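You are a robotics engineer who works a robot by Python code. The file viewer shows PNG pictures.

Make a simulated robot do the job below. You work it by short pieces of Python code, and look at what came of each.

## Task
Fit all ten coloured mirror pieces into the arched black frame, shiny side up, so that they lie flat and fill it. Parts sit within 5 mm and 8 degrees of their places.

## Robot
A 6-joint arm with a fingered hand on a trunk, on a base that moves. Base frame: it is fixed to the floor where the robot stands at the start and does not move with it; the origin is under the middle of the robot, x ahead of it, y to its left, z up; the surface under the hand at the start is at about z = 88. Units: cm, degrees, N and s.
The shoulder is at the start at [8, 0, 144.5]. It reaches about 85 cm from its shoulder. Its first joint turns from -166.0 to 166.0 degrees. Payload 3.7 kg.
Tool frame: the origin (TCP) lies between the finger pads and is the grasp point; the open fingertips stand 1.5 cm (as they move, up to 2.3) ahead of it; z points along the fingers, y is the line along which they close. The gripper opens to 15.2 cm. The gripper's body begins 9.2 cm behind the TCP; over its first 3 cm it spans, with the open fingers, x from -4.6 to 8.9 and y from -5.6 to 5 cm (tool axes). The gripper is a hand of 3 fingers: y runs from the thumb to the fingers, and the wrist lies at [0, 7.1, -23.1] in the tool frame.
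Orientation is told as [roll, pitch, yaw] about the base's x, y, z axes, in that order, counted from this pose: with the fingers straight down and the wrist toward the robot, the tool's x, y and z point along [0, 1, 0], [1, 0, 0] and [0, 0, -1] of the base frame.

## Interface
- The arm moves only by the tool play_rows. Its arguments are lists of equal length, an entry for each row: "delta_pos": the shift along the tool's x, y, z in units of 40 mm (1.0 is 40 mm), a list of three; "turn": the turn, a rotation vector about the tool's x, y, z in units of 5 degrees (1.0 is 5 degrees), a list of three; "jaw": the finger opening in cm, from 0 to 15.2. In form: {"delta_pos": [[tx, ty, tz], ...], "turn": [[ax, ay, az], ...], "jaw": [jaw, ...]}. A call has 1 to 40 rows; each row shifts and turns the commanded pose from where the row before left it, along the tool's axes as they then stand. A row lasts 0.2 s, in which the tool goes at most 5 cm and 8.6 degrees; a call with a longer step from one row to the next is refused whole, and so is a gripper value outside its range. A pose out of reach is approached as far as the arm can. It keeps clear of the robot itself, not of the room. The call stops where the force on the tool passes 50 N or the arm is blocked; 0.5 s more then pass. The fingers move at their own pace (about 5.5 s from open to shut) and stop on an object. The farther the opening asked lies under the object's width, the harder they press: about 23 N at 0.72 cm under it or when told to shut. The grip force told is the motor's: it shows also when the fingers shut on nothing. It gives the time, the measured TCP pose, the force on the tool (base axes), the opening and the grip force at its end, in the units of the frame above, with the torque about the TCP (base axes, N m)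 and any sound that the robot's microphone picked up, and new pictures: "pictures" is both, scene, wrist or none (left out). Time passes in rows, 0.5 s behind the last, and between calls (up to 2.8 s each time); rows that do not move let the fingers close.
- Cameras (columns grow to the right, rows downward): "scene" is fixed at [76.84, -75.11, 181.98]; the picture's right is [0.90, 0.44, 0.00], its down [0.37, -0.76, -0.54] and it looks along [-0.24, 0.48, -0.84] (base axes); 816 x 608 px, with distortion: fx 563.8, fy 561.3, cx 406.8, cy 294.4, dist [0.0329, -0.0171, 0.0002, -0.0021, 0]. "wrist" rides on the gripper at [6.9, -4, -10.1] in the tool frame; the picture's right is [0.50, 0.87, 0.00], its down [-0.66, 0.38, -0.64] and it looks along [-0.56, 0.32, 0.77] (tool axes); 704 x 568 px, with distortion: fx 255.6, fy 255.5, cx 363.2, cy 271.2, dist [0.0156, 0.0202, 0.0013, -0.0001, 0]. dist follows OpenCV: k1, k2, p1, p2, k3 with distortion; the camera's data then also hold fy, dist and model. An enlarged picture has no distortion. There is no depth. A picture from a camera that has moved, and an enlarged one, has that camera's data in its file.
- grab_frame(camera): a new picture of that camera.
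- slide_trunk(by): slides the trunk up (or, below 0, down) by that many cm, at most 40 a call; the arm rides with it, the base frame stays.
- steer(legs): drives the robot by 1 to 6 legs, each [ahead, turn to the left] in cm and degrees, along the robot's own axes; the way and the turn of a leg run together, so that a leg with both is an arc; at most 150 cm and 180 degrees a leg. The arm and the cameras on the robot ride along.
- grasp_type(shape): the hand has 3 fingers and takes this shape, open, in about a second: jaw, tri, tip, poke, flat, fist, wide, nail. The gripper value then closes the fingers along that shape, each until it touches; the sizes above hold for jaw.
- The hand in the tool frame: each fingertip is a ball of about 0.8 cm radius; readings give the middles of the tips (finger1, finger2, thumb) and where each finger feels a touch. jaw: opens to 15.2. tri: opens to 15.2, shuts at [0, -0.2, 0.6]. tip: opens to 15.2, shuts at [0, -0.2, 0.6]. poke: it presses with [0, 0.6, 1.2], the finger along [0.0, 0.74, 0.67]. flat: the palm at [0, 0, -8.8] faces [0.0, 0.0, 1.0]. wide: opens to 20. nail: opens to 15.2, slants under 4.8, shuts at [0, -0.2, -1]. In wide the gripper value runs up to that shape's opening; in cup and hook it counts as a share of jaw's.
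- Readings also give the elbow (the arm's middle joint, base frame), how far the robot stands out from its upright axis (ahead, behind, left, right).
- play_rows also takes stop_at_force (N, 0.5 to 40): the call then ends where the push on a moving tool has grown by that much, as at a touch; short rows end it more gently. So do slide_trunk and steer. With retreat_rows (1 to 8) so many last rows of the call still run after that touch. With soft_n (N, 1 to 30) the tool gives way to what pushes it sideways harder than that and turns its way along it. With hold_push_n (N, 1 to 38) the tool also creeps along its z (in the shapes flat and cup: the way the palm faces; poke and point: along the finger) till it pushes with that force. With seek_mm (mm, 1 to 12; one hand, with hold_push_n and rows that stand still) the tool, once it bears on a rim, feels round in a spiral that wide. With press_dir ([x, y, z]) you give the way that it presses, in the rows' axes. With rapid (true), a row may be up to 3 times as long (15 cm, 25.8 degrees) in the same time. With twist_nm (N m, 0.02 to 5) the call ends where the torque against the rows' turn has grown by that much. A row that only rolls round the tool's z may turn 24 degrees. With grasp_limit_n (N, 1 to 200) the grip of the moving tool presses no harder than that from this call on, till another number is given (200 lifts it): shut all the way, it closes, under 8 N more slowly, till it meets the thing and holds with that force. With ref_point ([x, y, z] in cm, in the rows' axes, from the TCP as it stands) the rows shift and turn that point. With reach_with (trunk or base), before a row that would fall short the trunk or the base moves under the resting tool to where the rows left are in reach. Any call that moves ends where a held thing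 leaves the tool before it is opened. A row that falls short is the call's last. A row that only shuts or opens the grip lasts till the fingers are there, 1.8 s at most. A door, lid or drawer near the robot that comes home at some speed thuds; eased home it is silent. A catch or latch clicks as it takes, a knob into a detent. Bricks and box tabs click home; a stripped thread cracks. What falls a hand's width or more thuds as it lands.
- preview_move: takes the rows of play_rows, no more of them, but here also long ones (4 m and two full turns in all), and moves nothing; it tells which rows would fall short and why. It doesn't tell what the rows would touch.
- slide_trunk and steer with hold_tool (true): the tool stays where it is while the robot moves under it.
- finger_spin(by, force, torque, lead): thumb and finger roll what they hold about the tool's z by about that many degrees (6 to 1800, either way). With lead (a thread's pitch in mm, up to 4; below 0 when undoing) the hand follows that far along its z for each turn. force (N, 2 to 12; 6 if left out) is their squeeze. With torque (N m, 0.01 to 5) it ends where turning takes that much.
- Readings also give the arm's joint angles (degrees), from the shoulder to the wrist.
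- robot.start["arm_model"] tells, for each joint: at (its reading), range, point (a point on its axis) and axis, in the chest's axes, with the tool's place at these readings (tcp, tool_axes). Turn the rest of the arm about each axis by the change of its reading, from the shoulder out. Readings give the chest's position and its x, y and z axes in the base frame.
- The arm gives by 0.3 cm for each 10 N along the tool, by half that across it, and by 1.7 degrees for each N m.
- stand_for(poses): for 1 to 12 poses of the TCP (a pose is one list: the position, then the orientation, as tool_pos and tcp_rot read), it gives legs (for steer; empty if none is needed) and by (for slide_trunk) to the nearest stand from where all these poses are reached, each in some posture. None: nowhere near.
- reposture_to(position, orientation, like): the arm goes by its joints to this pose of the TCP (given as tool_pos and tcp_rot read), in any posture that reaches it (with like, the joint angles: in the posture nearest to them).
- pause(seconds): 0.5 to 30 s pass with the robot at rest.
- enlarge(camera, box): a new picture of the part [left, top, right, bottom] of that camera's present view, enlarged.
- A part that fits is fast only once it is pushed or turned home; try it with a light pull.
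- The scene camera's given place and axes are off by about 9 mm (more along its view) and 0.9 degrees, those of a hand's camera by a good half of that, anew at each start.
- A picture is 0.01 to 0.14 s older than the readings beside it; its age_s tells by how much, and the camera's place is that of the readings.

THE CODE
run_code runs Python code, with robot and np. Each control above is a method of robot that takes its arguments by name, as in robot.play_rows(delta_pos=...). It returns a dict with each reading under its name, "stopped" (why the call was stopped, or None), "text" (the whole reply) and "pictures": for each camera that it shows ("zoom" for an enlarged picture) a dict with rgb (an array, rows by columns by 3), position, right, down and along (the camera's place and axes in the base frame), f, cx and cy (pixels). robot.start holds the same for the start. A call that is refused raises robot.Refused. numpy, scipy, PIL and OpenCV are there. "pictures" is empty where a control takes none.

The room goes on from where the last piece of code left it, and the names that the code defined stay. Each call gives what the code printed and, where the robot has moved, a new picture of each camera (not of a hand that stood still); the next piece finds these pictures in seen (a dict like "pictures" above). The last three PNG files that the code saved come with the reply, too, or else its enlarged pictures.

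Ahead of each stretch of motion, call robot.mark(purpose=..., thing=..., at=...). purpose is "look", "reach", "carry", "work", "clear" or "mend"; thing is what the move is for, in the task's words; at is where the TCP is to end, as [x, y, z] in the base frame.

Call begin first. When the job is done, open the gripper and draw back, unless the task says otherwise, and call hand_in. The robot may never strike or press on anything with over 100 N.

Request:
begin()

```text
The code runs in /workdir/runs/start0.
time_s: 0.0
tool_pos: [51.82, -30.23, 109.52]
tcp_rot: [0.0, 0.2, 0.0]
ft_force: [-2.0, -0.4, 0.3]
ft_torque: [0.02, -0.01, 0.01]
gripper_width: 15.19
finger_force: 0.0
shape: jaw
fingertips: [[7.35, 4.19, 0.59], [-7.25, 4.27, 0.65], [0.03, -8.35, 0.69]]
joint angles: [30.7, 77.6, 0.0, 2.3, -21.1, -114.2, -33.4]
elbow: [37.29, -17.32, 140.63]
trunk travel left (down, up): [-80.6, 3.4]
robot x, y, heading: [0.29, -0.29, 0.1]
stands out: [65.1, 26.8, 30.4, 38.7]
chest position: [0.03, -0.08, 144.45]
chest axes: [[1.0, 0.0, 0.0], [0.0, 1.0, 0.0001], [0.0, -0.0001, 1.0]]
at 0 s; pictures: scene, wrist
```

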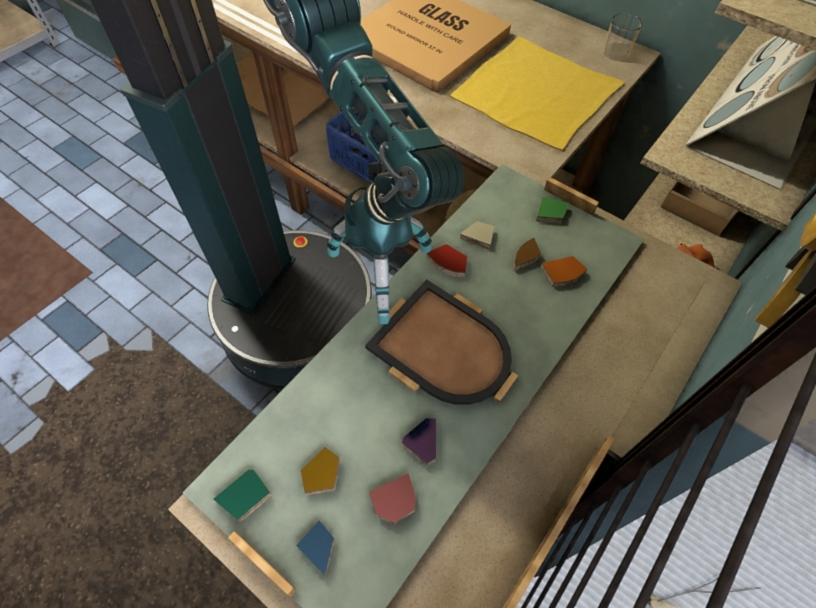

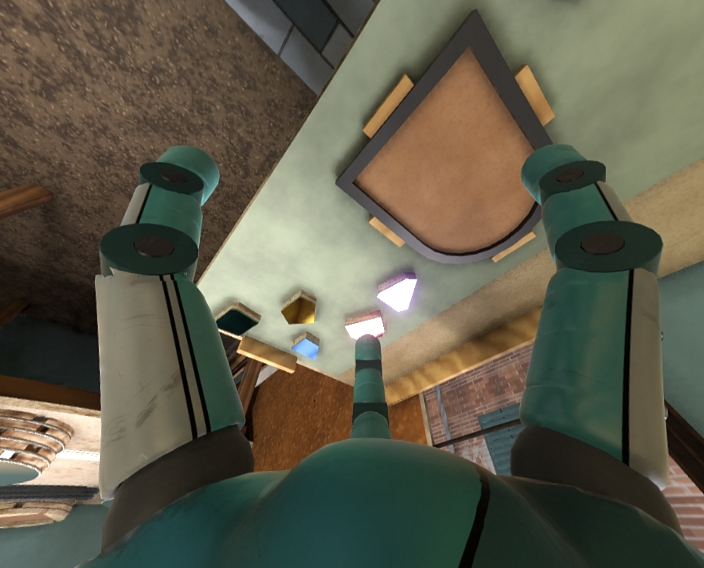

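```python
import cv2, json
from PIL import Image
print(robot.start.keys())
print(robot.start['arm_model'])
for k,v in robot.start['pictures'].items():
    print(k,{a:b for a,b in v.items() if a!='rgb'})
z1=robot.enlarge(camera='scene',box=[200,400,460,594])
z2=robot.enlarge(camera='scene',box=[410,170,610,320])
z3=robot.enlarge(camera='scene',box=[345,265,545,415])
print({a:b for a,b in z1['pictures']['zoom'].items() if a!='rgb'}, z1['pictures']['zoom']['rgb'].shape)
print(z1['text'])
```

```text
dict_keys(['stopped', 'text', 'time_s', 'tool_pos', 'tcp_rot', 'ft_force', 'ft_torque', 'gripper_width', 'finger_force', 'shape', 'fingertips', 'joint angles', 'elbow', 'trunk travel left (down, up)', 'robot x, y, heading', 'stands out', 'chest position', 'chest axes', 'pictures', 'arm_model'])
{'at': [30.67, 77.55, 0.0, 2.29, -21.06, -114.23, -33.4], 'range': [[-164.0, 164.0], [-66.0, 124.0], [0.0, 0.0], [2.0, 147.0], [-164.0, 164.0], [-115.0, 55.0], [-172.0, 172.0]], 'point': [[7.99, 0.02, 9.83], [7.99, 0.02, 0.01], [16.59, -5.08, -2.2], [37.31, -17.37, -3.92], [43.87, -21.26, -8.85], [58.94, -30.19, -11.99], [54.43, -30.19, -17.34]], 'axis': [[0.0, -0.0001, -1.0], [-0.51, -0.8601, 0.0001], [0.0, 0.0, 0.0], [-0.51, -0.8601, 0.0001], [0.8467, -0.5021, -0.1763], [-0.4215, -0.835, 0.3539], [-0.6437, 0.0006, -0.7653]], 'slides': [False, False, False, False, False, False, False], 'tcp': [51.84, -30.18, -35.04], 'tool_axes': [[0.0003, 1.0, 0.0006], [1.0, -0.0003, -0.0012], [-0.0012, 0.0006, -1.0]]}
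scene {'position': array([ 76.84, -75.11, 181.98]), 'right': array([0.896, 0.444, 0.   ]), 'down': array([ 0.3744, -0.7557, -0.5374]), 'along': array([-0.2386,  0.4815, -0.8434]), 'f': 563.8, 'cx': 406.8, 'cy': 294.4, 'fy': 561.3, 'dist': array([ 0.0329, -0.0171,  0.0002, -0.0021,  0.    ]), 'model': 'radial', 'age_s': 0.11}
wrist {'position': array([ 48.  , -23.11, 119.55]), 'right': array([ 0.8672,  0.4981, -0.001 ]), 'down': array([ 0.3816, -0.6632,  0.6438]), 'along': array([ 0.32  , -0.5587, -0.7652]), 'f': 255.6, 'cx': 363.2, 'cy': 271.2, 'fy': 255.5, 'dist': array([ 0.0156,  0.0202,  0.0013, -0.0001,  0.    ]), 'model': 'radial', 'age_s': 0.044}
{'position': array([ 76.84, -75.11, 181.98]), 'right': array([0.896, 0.444, 0.   ]), 'down': array([ 0.3744, -0.7557, -0.5374]), 'along': array([-0.2386,  0.4815, -0.8434]), 'f': 1767.6, 'cx': 646.2, 'cy': -330.5, 'age_s': 0.11} (606, 816, 3)
3.14 times; it has an f, cx and cy of its own
at 0 s; pictures: 002_zoom.png, 003_zoom.png, 004_zoom.png
```

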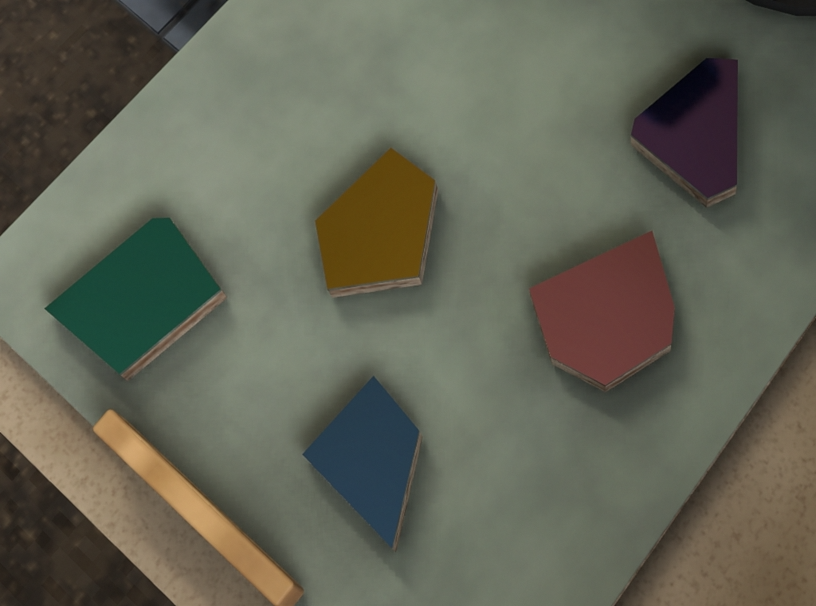

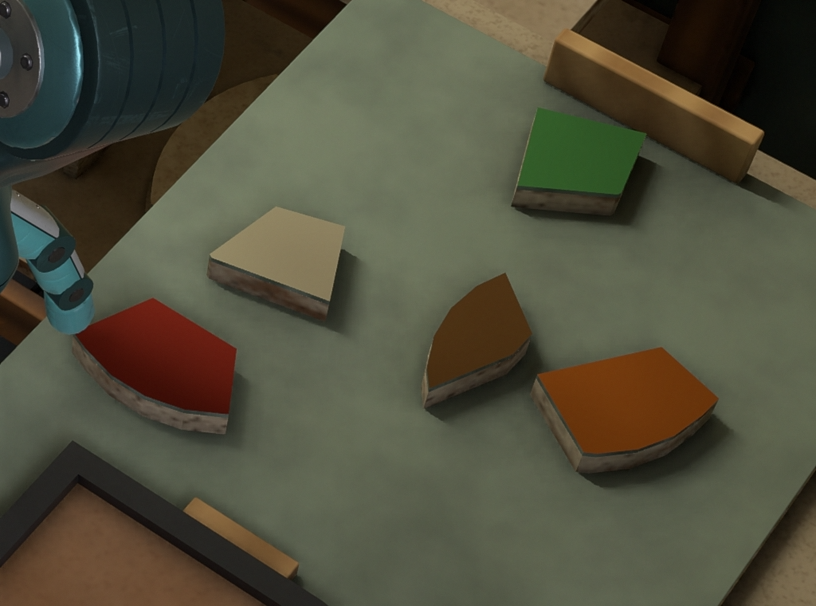

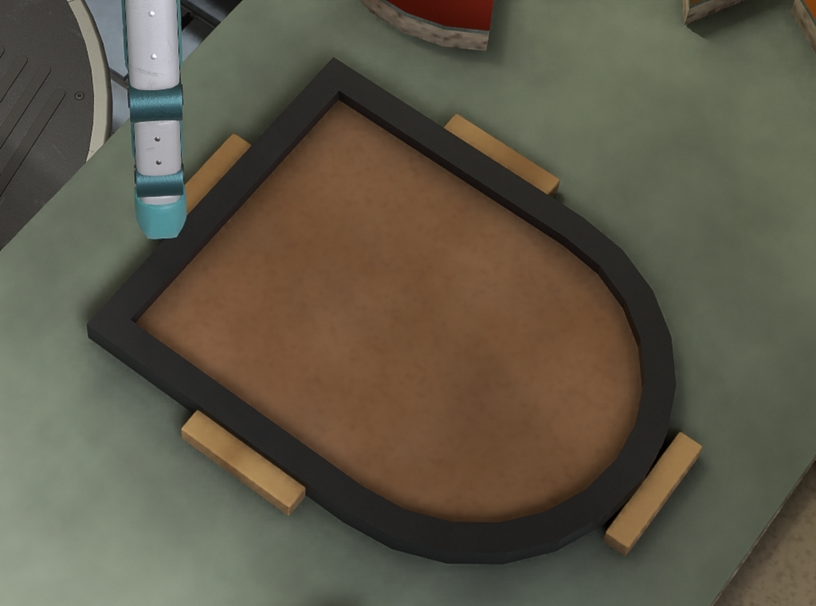

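```python
import pickle, os
print(os.listdir('.'))
cen={'teal':(243,494),'yellow':(320,470),'blue':(315,547),'pink':(392,499),'purple':(419,441),'red':(448,259),'beige':(478,234),'brown':(527,254),'orange':(564,271),'green':(552,210)}
Z={}
for k,(u,v) in cen.items():
    r=robot.enlarge(camera='scene',box=[u-48,v-36,u+48,v+36])
    Z[k]=r['pictures']['zoom']
    print(k,r['text'],Z[k]['f'],Z[k]['cx'],Z[k]['cy'],Z[k]['rgb'].shape)
os.makedirs('im',exist_ok=True)
for k in Z: Image.fromarray(Z[k]['rgb']).save(f'im/z_{k}.png')
```

```text
['now.json', '.link', '.new', '.mark', '.shown', 'printed.txt', 'pics']
teal 8.41 times; it has an f, cx and cy of its own 4742.1 1772.8 -1370.6 (606, 816, 3)
yellow 8.41 times; it has an f, cx and cy of its own 4742.1 1133.3 -1173.7 (606, 816, 3)
blue 8.47 times; it has an f, cx and cy of its own 4775.2 1177.0 -1829.6 (606, 816, 3)
pink 8.45 times; it has an f, cx and cy of its own 4764.1 531.4 -1425.4 (606, 816, 3)
purple 8.42 times; it has an f, cx and cy of its own 4747.6 304.8 -933.7 (606, 816, 3)
red 8.38 times; it has an f, cx and cy of its own 4725.8 62.6 600.7 (606, 816, 3)
beige 8.38 times; it has an f, cx and cy of its own 4725.8 -188.6 810.9 (606, 816, 3)
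brown 8.37 times; it has an f, cx and cy of its own 4720.4 -597.9 642.3 (606, 816, 3)
orange 8.38 times; it has an f, cx and cy of its own 4725.8 -908.5 499.7 (606, 816, 3)
green 8.38 times; it has an f, cx and cy of its own 4725.8 -807.9 1012.1 (606, 816, 3)
at 0 s; pictures: z_brown.png, z_orange.png, z_green.png
```

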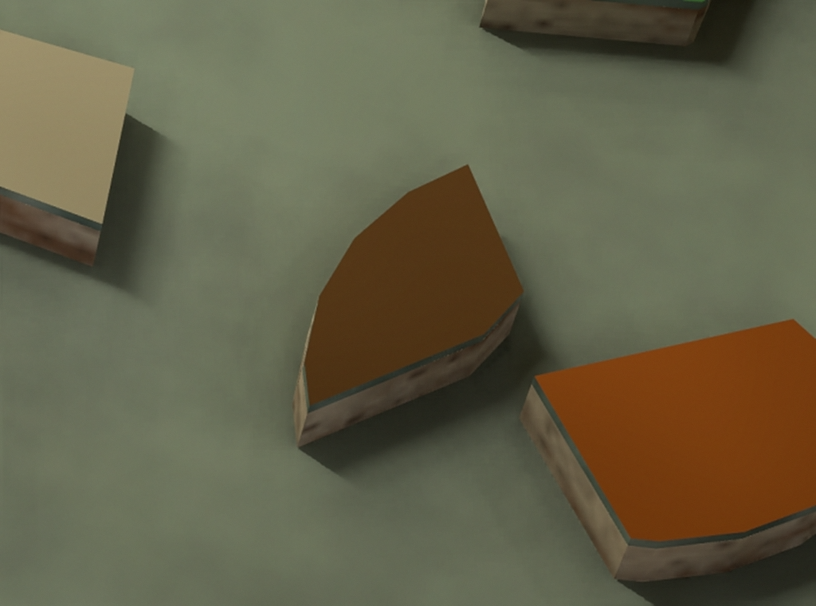

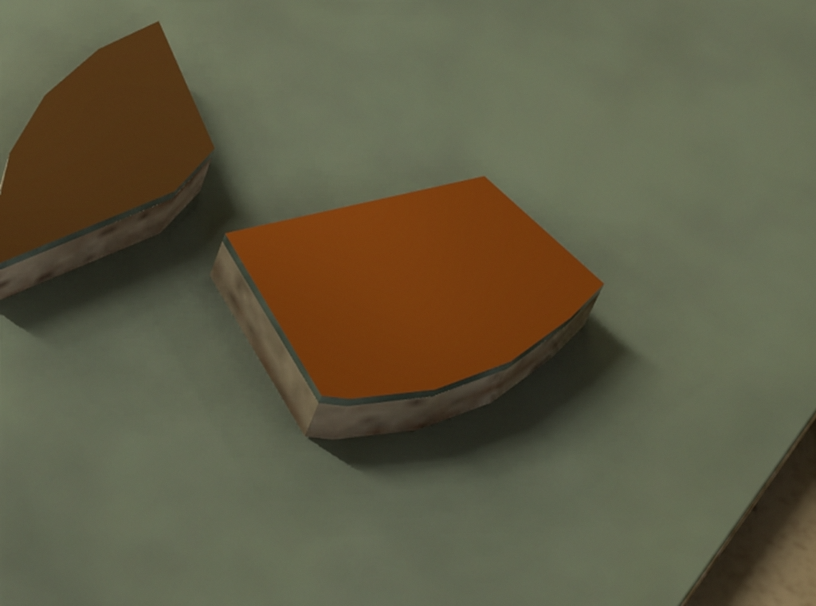

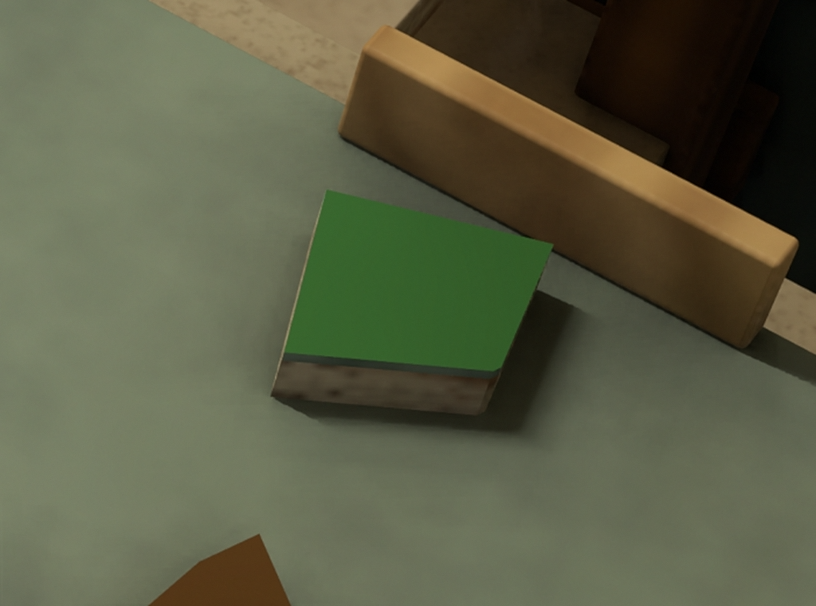

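View /workdir/runs/start0/im/z_teal.png

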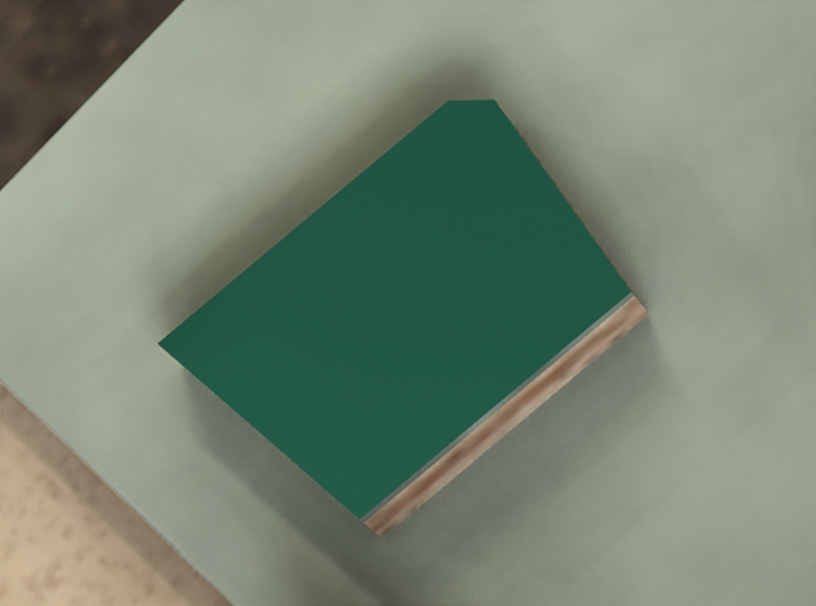

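View /workdir/runs/start0/im/z_yellow.png

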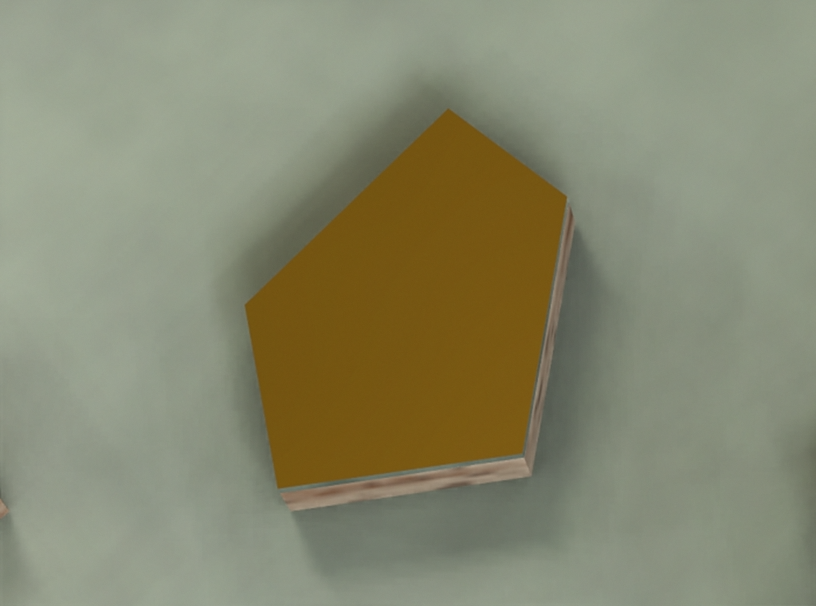

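View /workdir/runs/start0/im/z_blue.png

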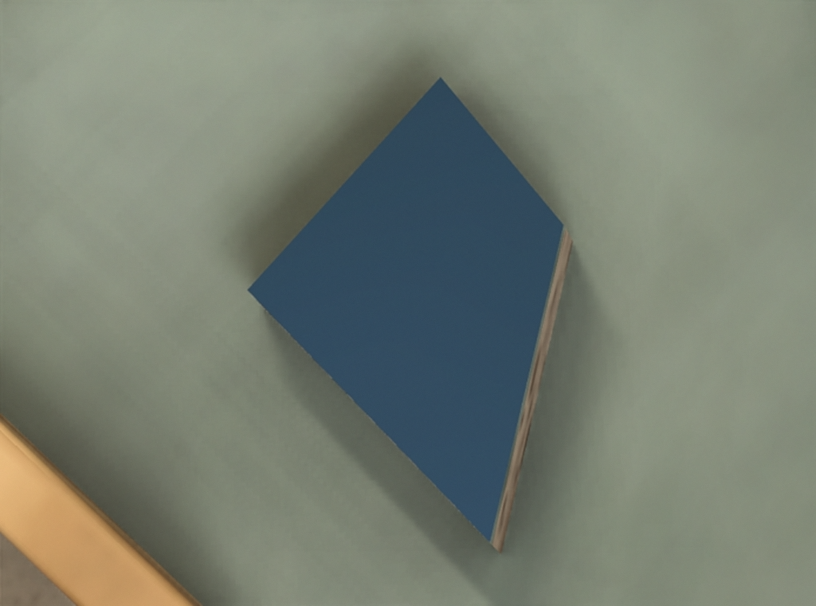

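View /workdir/runs/start0/im/z_pink.png

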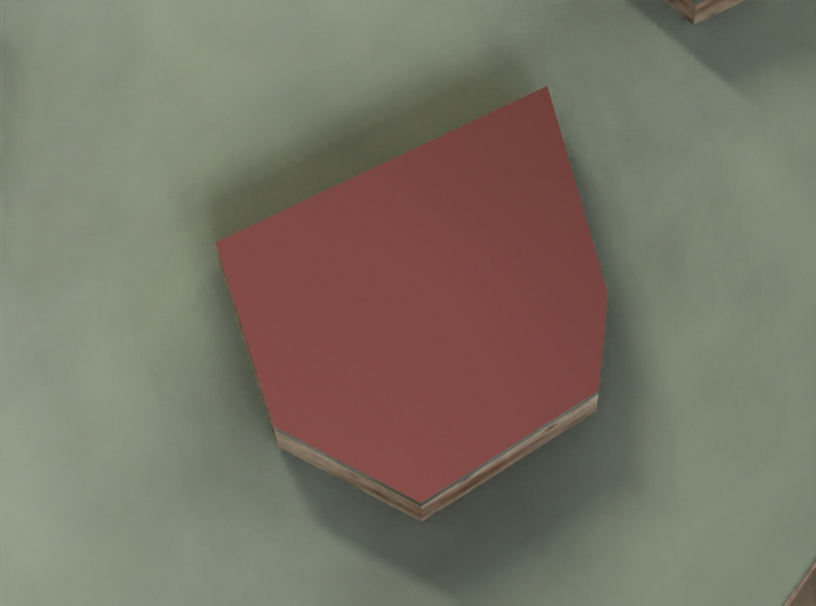

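View /workdir/runs/start0/im/z_purple.png

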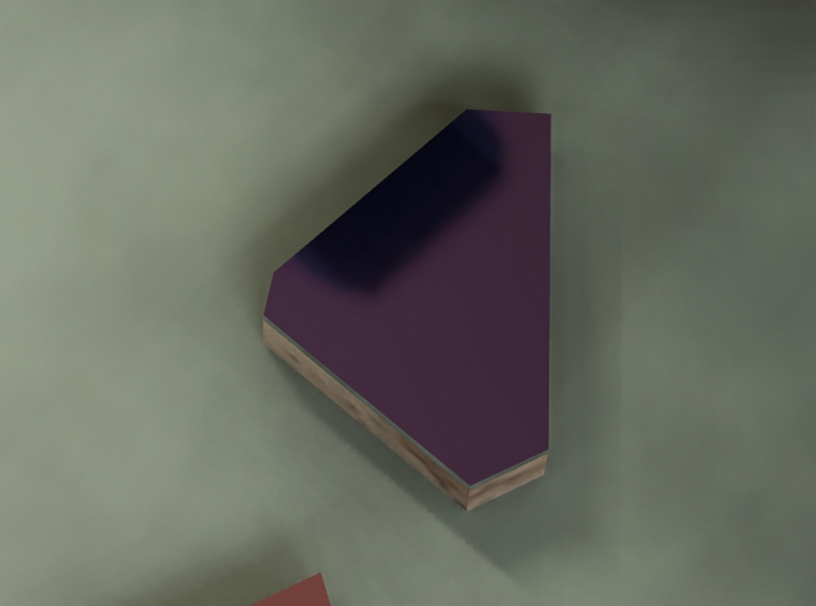

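View /workdir/runs/start0/im/z_red.png

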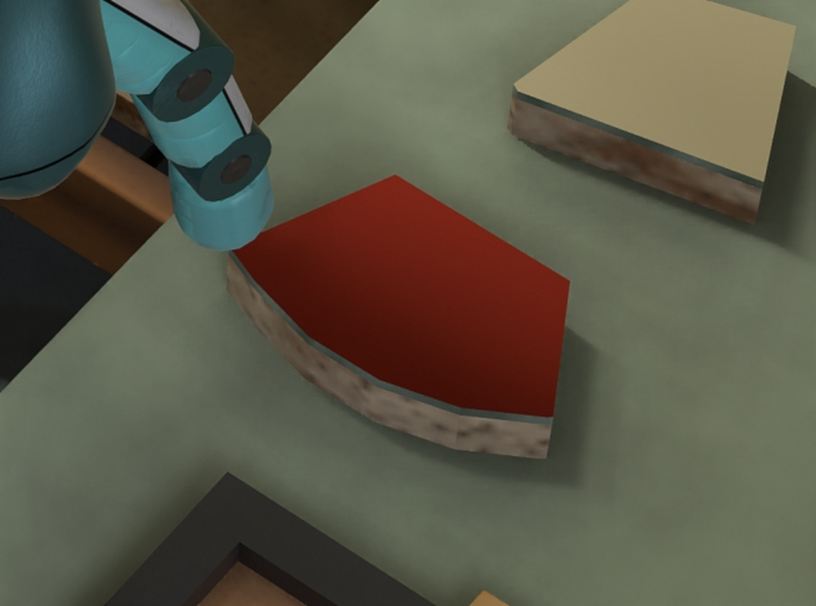

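View /workdir/runs/start0/im/z_beige.png

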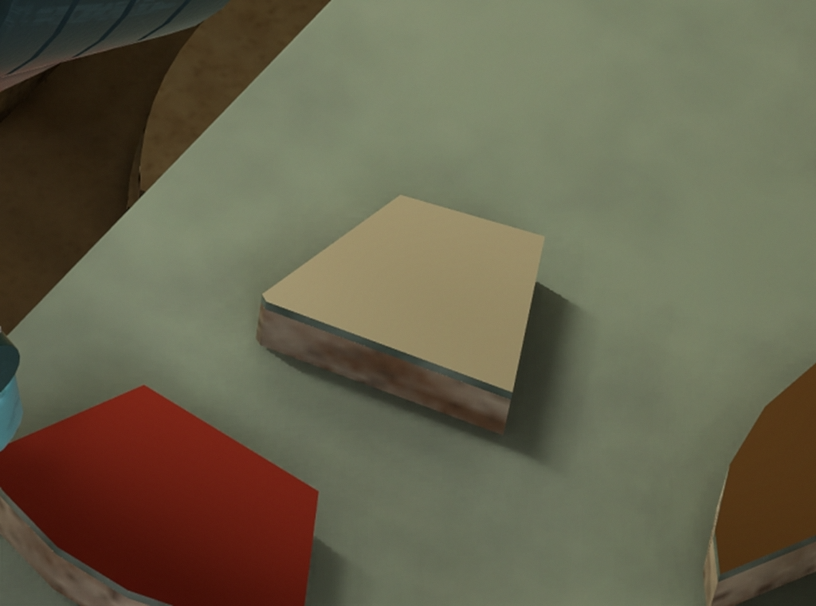

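```python
for k,b in {'fA':[360,275,480,365],'fB':[400,320,524,412],'fC':[420,285,530,367]}.items():
    r=robot.enlarge(camera='scene',box=b)
    Z[k]=r['pictures']['zoom']
    im=Z[k]['rgb'].astype(float)
    im=(255*(im/255)**0.55).astype(np.uint8)
    Image.fromarray(im).save(f'im/z_{k}.png')
    print(k,Z[k]['f'],Z[k]['cx'],Z[k]['cy'])
```

```text
fA 3778.9 319.1 130.7
fB 3700.7 45.6 -168.6
fC 4144.6 -93.3 69.5
at 0 s; pictures: z_fA.png, z_fB.png, z_fC.png
```

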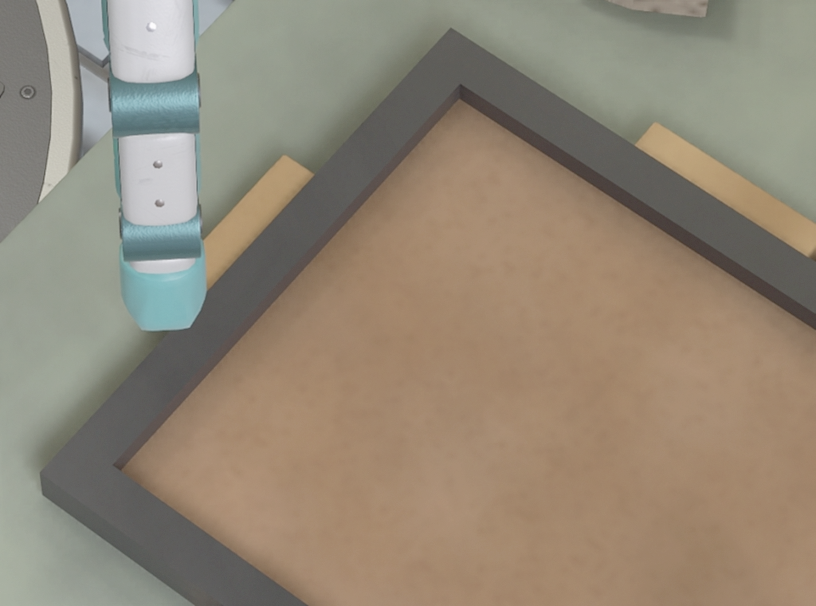

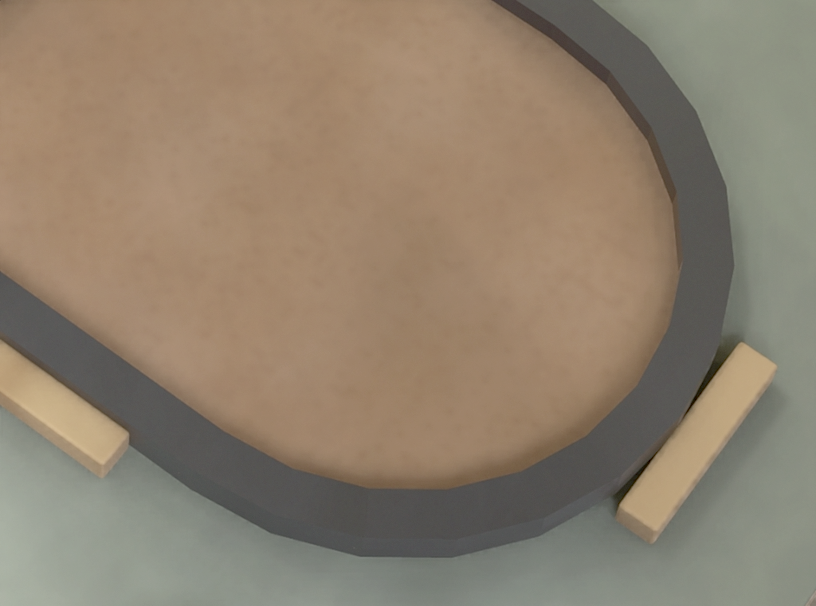

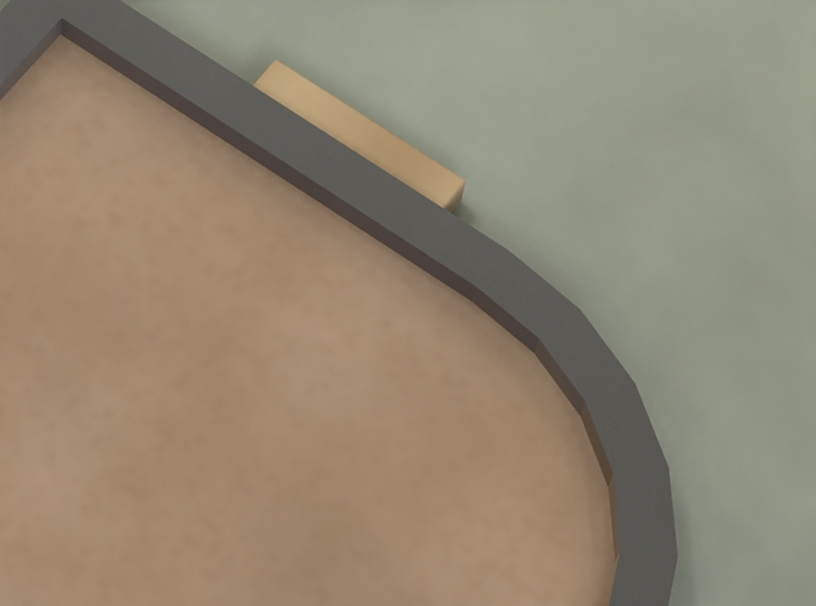

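```python
for k,b in {'wA':[320,0,580,210],'wB':[320,130,560,324],'wC':[200,250,420,400]}.items():
    r=robot.enlarge(camera='wrist',box=b)
    Z[k]=r['pictures']['zoom']
    Image.fromarray(Z[k]['rgb']).save(f'im/z_{k}.png')
    print(k,{a:b for a,b in Z[k].items() if a!='rgb'},Z[k]['rgb'].shape)
```

```text
wA {'position': array([ 48.  , -23.11, 119.55]), 'right': array([ 0.8672,  0.4981, -0.001 ]), 'down': array([ 0.3816, -0.6632,  0.6438]), 'along': array([ 0.32  , -0.5587, -0.7652]), 'f': 704.8, 'cx': 118.9, 'cy': 728.7, 'age_s': 0.044} (570, 704, 3)
wB {'position': array([ 48.  , -23.11, 119.55]), 'right': array([ 0.8672,  0.4981, -0.001 ]), 'down': array([ 0.3816, -0.6632,  0.6438]), 'along': array([ 0.32  , -0.5587, -0.7652]), 'f': 753.6, 'cx': 130.1, 'cy': 414.1, 'age_s': 0.044} (570, 704, 3)
wC {'position': array([ 48.  , -23.11, 119.55]), 'right': array([ 0.8672,  0.4981, -0.001 ]), 'down': array([ 0.3816, -0.6632,  0.6438]), 'along': array([ 0.32  , -0.5587, -0.7652]), 'f': 823.6, 'cx': 520.9, 'cy': 112.9, 'age_s': 0.044} (570, 704, 3)
at 0 s; pictures: z_wA.png, z_wB.png, z_wC.png
```

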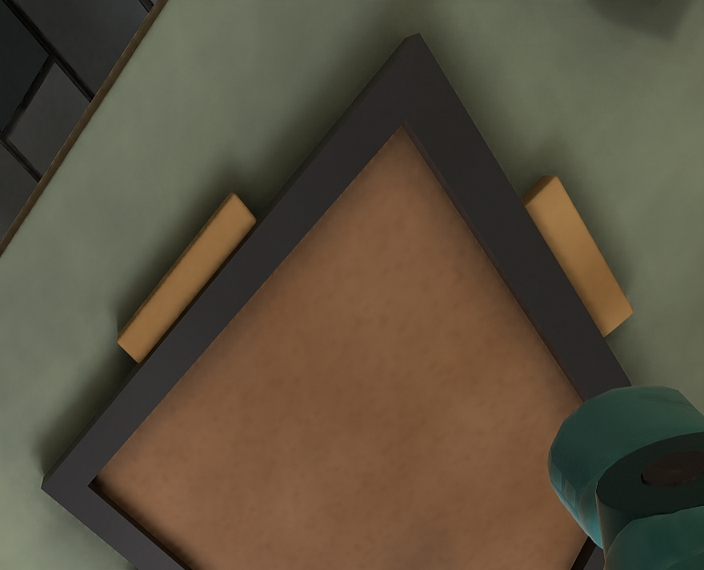

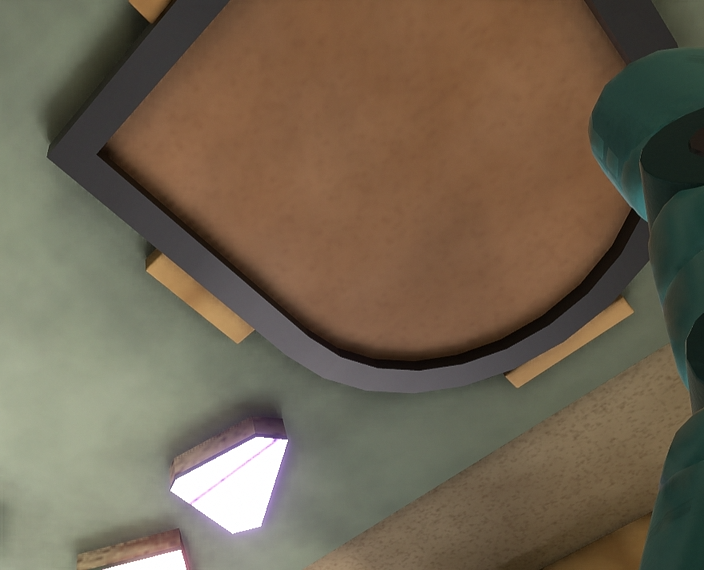

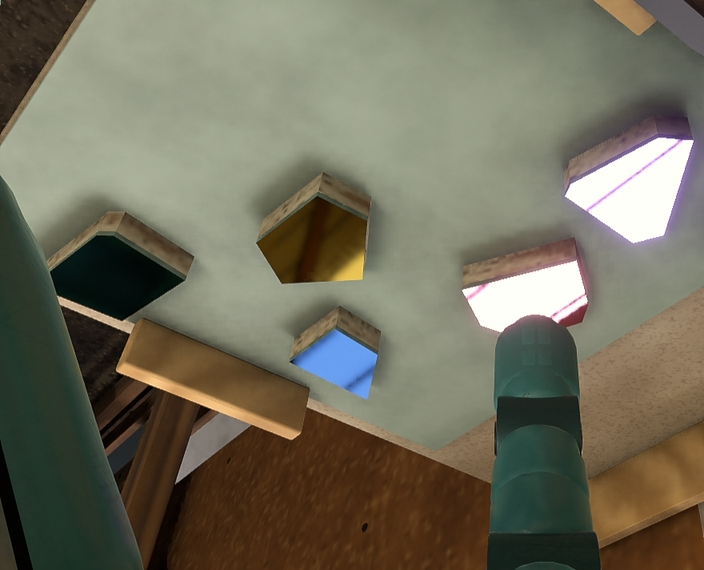

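```python
from scipy import ndimage as ndi
from scipy.spatial.transform import Rotation as Rot
from scipy.optimize import least_squares
np.set_printoptions(precision=2,suppress=True,linewidth=160)
V={'teal':[(158,343),(449,100),(495,99),(631,292),(361,519)],
'yellow':[(448,109),(567,197),(523,455),(278,488),(245,305)],
'blue':[(441,77),(563,225),(491,541),(247,290)],
'pink':[(547,86),(607,293),(598,392),(422,502),(274,425),(216,242)],
'purple':[(467,109),(551,114),(548,449),(471,485),(264,315),(274,272)],
'red':[(395,175),(570,281),(553,417),(461,408),(380,379),(309,335),(254,278),(231,247)],
'beige':[(401,195),(545,236),(513,391),(268,302),(262,294)],
'brown':[(468,164),(523,291),(484,334),(309,406),(305,364),(319,296),(354,239),(409,191)],
'orange':[(226,233),(485,176),(603,284),(580,306),(513,358),(432,390),(345,399),(322,396)],
'green':[(327,190),(553,244),(501,366),(493,371),(285,352)]}
def camR(c): return np.array([c['right'],c['down'],c['along']]).T
def ray(c,uv):
    uv=np.atleast_2d(np.array(uv,float))
    if 'dist' in c:
        K=np.array([[c['f'],0,c['cx']],[0,c['fy'],c['cy']],[0,0,1]])
        n=cv2.undistortPoints(uv[:,None,:],K,np.array(c['dist']))[:,0]
    else: n=(uv-[c['cx'],c['cy']])/c['f']
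    return np.c_[n,np.ones(len(n))]
def back(c,uv,z,P=None,R=None):
    if P is None: P=np.array(c['position']);R=camR(c)
    d=ray(c,uv)@R.T
    return P+d*((z-P[2])/d[:,2])[:,None]
def area(p): return 0.5*np.sum(p[:,0]*np.roll(p[:,1],-1)-p[:,1]*np.roll(p[:,0],-1))
tot=0
for k in V:
    p=back(Z[k],V[k],89.6)[::-1,:2]
    e=np.roll(p,-1,0)-p; L=np.linalg.norm(e,axis=1); a=np.degrees(np.arctan2(e[:,1],e[:,0]))
    ang=180-((a-np.roll(a,1))%360)
    print(k,p.mean(0),'area',round(area(p),1));print('  L',L,'\n  ang',ang); tot+=area(p)
print(tot)
print(back(Z['fA'],[(461,84),(113,465),(451,28),(41,474)],89.2))
print(back(Z['fB'],[(610,70),(652,126),(676,192),(682,262),(668,328),(636,388),(586,436),(522,470),(447,489),(368,488),(293,467),(222,430)],89.2))
# thickness
def hgt(c,top,bot,z0):
    b=back(c,bot,z0)[0]
    hs=np.linspace(0,4,801)
    d=[np.linalg.norm(back(c,top,z0+h)[0][:2]-b[:2]) for h in hs]
    return hs[np.argmin(d)],min(d)
print(hgt(Z['red'],(553,417),(546,459),88),hgt(Z['beige'],(513,391),(504,434),88),hgt(Z['green'],(285,352),(271,396),88),hgt(Z['teal'],(361,519),(380,537),88),hgt(Z['purple'],(471,485),(467,511),88))
print('frame',hgt(Z['fA'],(41,474),(43,494),88),hgt(Z['fA'],(461,84),(460,99),88.4))
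print('block',hgt(Z['fB'],(650,531),(648,544),88), hgt(Z['green'],(362,50),(339,134),88))
```

```text
teal [ 44.08 -66.7 ] area 34.9
  L [6.02 4.75 0.88 6.58 5.32] 
  ang [101.73  91.76 129.34 137.89  79.28]
yellow [ 53.3  -58.86] area 30.3
  L [3.55 4.62 4.92 3.01 5.26] 
  ang [120.78  98.26 103.6  119.2   98.16]
blue [ 58.69 -68.39] area 22.1
  L [6.18 5.2  3.48 4.8 ] 
  ang [ 89.48  59.11 126.35  85.05]
pink [ 66.39 -57.68] area 35.0
  L [3.48 3.05 3.76 1.77 3.98 6.87] 
  ang [ 94.99 135.91 123.32 126.56 157.85  81.36]
purple [ 65.67 -47.01] area 28.2
  L [0.89 5.24 1.66 6.78 1.7  5.15] 
  ang [143.49 117.07 115.5  116.87  91.45 135.61]
red [ 54.22 -11.49] area 35.7
  L [1.08 2.13 2.1  2.08 2.19 4.06 5.23 4.63] 
  ang [ 88.44 172.86 165.02 166.06 162.86  92.19 119.11 113.47]
beige [56.88 -1.88] area 25.2
  L [0.29 6.5  5.04 3.77 4.87] 
  ang [102.7  143.6   78.36  96.97 118.38]
brown [67.84 -2.34] area 22.0
  L [2.13 2.03 2.11 1.24 4.94 1.71 4.02 1.77] 
  ang [164.08 165.26 164.22 166.36  62.94 156.17 127.01  73.97]
orange [77.1  -3.54] area 36.8
  L [0.54 2.1  2.25 2.37 0.92 3.94 6.71 4.99] 
  ang [118.39 163.92 163.06 164.74 174.96  98.36 111.2   85.38]
green [69.61 11.02] area 29.1
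  L [5.24 0.28 4.54 5.9  5.78] 
  ang [ 78.95 137.2  151.42  82.88  89.54]
299.1896041273302
[[ 53.6  -18.84  89.2 ]
 [ 50.35 -34.45  89.2 ]
 [ 52.49 -17.17  89.2 ]
 [ 48.71 -35.58  89.2 ]]
[[ 68.62 -22.22  89.2 ]
 [ 70.35 -23.38  89.2 ]
 [ 71.71 -25.03  89.2 ]
 [ 72.65 -26.98  89.2 ]
 [ 73.02 -29.02  89.2 ]
 [ 72.89 -31.07  89.2 ]
 [ 72.2  -32.98  89.2 ]
 [ 71.03 -34.65  89.2 ]
 [ 69.44 -36.04  89.2 ]
 [ 67.54 -36.95  89.2 ]
 [ 65.5  -37.29  89.2 ]
 [ 63.34 -37.17  89.2 ]]
(np.float64(1.7750000000000001), np.float64(0.013156439405457245)) (np.float64(1.745), np.float64(0.005152710746303858)) (np.float64(1.735), np.float64(0.021933272055287893)) (np.float64(1.5150000000000001), np.float64(0.036171629736249905)) (np.float64(1.8), np.float64(0.025634419801973896))
frame (np.float64(1.2), np.float64(0.01908666353828)) (np.float64(0.81), np.float64(0.00402024386191204))
block (np.float64(0.855), np.float64(0.06737153713338856)) (np.float64(3.1550000000000002), np.float64(0.04366795205960955))
at 0 s; pictures: none, as the robot has not moved
```

```python
S0=robot.start['pictures']['scene']; W0=robot.start['pictures']['wrist']
print('table',back(S0,[(170,510),(499,165),(183,494),(643,241),(739,280),(388,607)],88))
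print('wrist edge',back(W0,[(380,0),(197,288)],88))
def samp(img,pts):
    return np.stack([ndi.map_coordinates(img[...,c],[pts[...,1],pts[...,0]],order=1,mode='nearest') for c in range(3)],-1)
def edge_pts(img,a,b,cen,w=3.0,marg=4,step=2.0):
    a=np.array(a,float);b=np.array(b,float);L=np.linalg.norm(b-a);t=(b-a)/L;n=np.array([t[1],-t[0]])
    if n@((a+b)/2-cen)<0:n=-n
    m=min(marg,L*0.3)
    ss=np.arange(m,L-m+1e-6,step if L>20 else 1.0); ds=np.arange(-w,w+1e-6,0.25)
    P=a+ss[:,None,None]*t+ds[None,:,None]*n
    C=samp(img,P)
    C=ndi.uniform_filter1d(C,3,axis=0,mode='nearest')
    out=[];con=[]
    for i in range(len(ss)):
        ci=C[i,:3].mean(0);co=C[i,-3:].mean(0);d=co-ci
        f=(C[i]-ci)@d/(d@d+1e-9)
        j=np.argmax(f>0.5)
        if j==0: continue
        x=ds[j-1]+0.25*(0.5-f[j-1])/(f[j]-f[j-1])
        out.append(a+ss[i]*t+x*n);con.append(np.linalg.norm(d))
    return np.array(out),np.array(con)
def fitline(P):
    w=np.ones(len(P))
    for _ in range(5):
        c=(P*w[:,None]).sum(0)/w.sum();u,s,vt=np.linalg.svd((P-c)*np.sqrt(w)[:,None],full_matrices=False);n=vt[1];r=(P-c)@n;w=1/(1+(r/0.4)**2)
    return np.r_[n,-n@c],np.median(np.abs(r))
def refine(c,v,it=2):
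    img=c['rgb'].astype(float);v=np.array(v,float);v0=v.copy()
    for _ in range(it):
        cen=v.mean(0);Ls=[];rs=[]
        for i in range(len(v)):
            P,_=edge_pts(img,v[i],v[(i+1)%len(v)],cen)
            l,r=fitline(P);Ls.append(l);rs.append(r)
        nv=[]
        for i in range(len(v)):
            A=np.array([Ls[i-1][:2],Ls[i][:2],[0.03,0],[0,0.03]]);b=np.r_[-Ls[i-1][2],-Ls[i][2],0.03*v0[i]]
            nv.append(np.linalg.lstsq(A,b,rcond=None)[0])
        v=np.array(nv)
    return v,np.array(rs)
VR={}
for k in V:
    VR[k],rs=refine(Z[k],V[k]);print(k,np.linalg.norm(VR[k]-V[k],axis=1),rs)
```

```text
table [[ 34.85 -74.21  88.  ]
 [ 53.55  19.95  88.  ]
 [ 35.11 -71.37  88.  ]
 [ 88.73  12.49  88.  ]
 [108.2   11.09  88.  ]
 [ 71.81 -70.99  88.  ]]
wrist edge [[ 47.64 -19.72  88.  ]
 [ 38.69 -63.35  88.  ]]
teal [1.09 1.32 0.65 0.83 1.83] [0.02 0.03 0.12 0.04 0.04]
yellow [1.   0.66 2.61 0.79 0.93] [0.02 0.27 0.04 0.03 0.03]
blue [1.03 0.66 1.71 0.52] [0.02 0.57 0.17 0.03]
pink [0.65 0.33 1.35 2.64 1.29 1.17] [0.04 0.04 0.18 0.06 0.15 0.03]
purple [0.8  0.93 0.32 1.34 0.93 0.95] [0.05 0.06 0.03 0.03 0.02 0.04]
red [1.07 0.57 0.62 1.11 1.35 1.37 2.32 2.35] [0.02 0.05 0.03 0.04 0.01 0.05 0.01 0.05]
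beige [1.31 0.6  1.29 2.43 0.51] [0.03 0.02 0.02 0.01 0.02]
brown [0.52 0.56 0.82 0.72 1.97 1.38 1.27 1.54] [0.02 0.08 0.04 0.07 0.15 0.02 0.02 0.01]
orange [ 1.4   1.14  1.   15.84  4.04  2.9   4.69  1.14] [0.04 0.01 0.04 0.04 0.01 0.03 0.02 0.03]
green [1.22 0.97 0.52 0.24 1.11] [0.05 0.13 0.01 0.04 0.11]
at 0 s; pictures: none, as the robot has not moved
```

```python
V['orange']=[(226,233),(485,176),(603,284),(513,358),(432,390),(345,399),(322,396)]
VR['orange'],rs=refine(Z['orange'],V['orange']);print(VR['orange'],rs)
def show(img,polys,name,sc=1,gam=1.0,crop=None,closed=True):
    im=(255*(img/255.)**gam).astype(np.uint8)
    im=cv2.resize(im,None,fx=sc,fy=sc,interpolation=cv2.INTER_CUBIC)
    for p in polys:
        col=(255,255,0)
        if isinstance(p,tuple): p,col=p
        q=np.round(((np.array(p)+0.5)*sc-0.5)*16).astype(np.int32)
        cv2.polylines(im,[q],closed,col,1,cv2.LINE_AA,4)
    if crop is not None: im=im[crop[1]*sc:crop[3]*sc,crop[0]*sc:crop[2]*sc]
    if name: Image.fromarray(im).save(f'im/{name}.png')
    return im
show(Z['orange']['rgb'],[],'o',2,0.7,[200,160,620,450]);
show(Z['wA']['rgb'],[],'wa',2,0.5);
show(Z['wB']['rgb'],[],'wb',2,0.6);
```

```text
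[[224.61 232.91]
 [483.91 175.67]
 [606.05 285.5 ]
 [515.57 358.96]
 [434.83 389.12]
 [349.65 398.37]
 [321.11 395.3 ]] [0.04 0.01 0.89 0.02 0.03 0.02 0.03]
at 0 s; pictures: o.png, wa.png, wb.png
```

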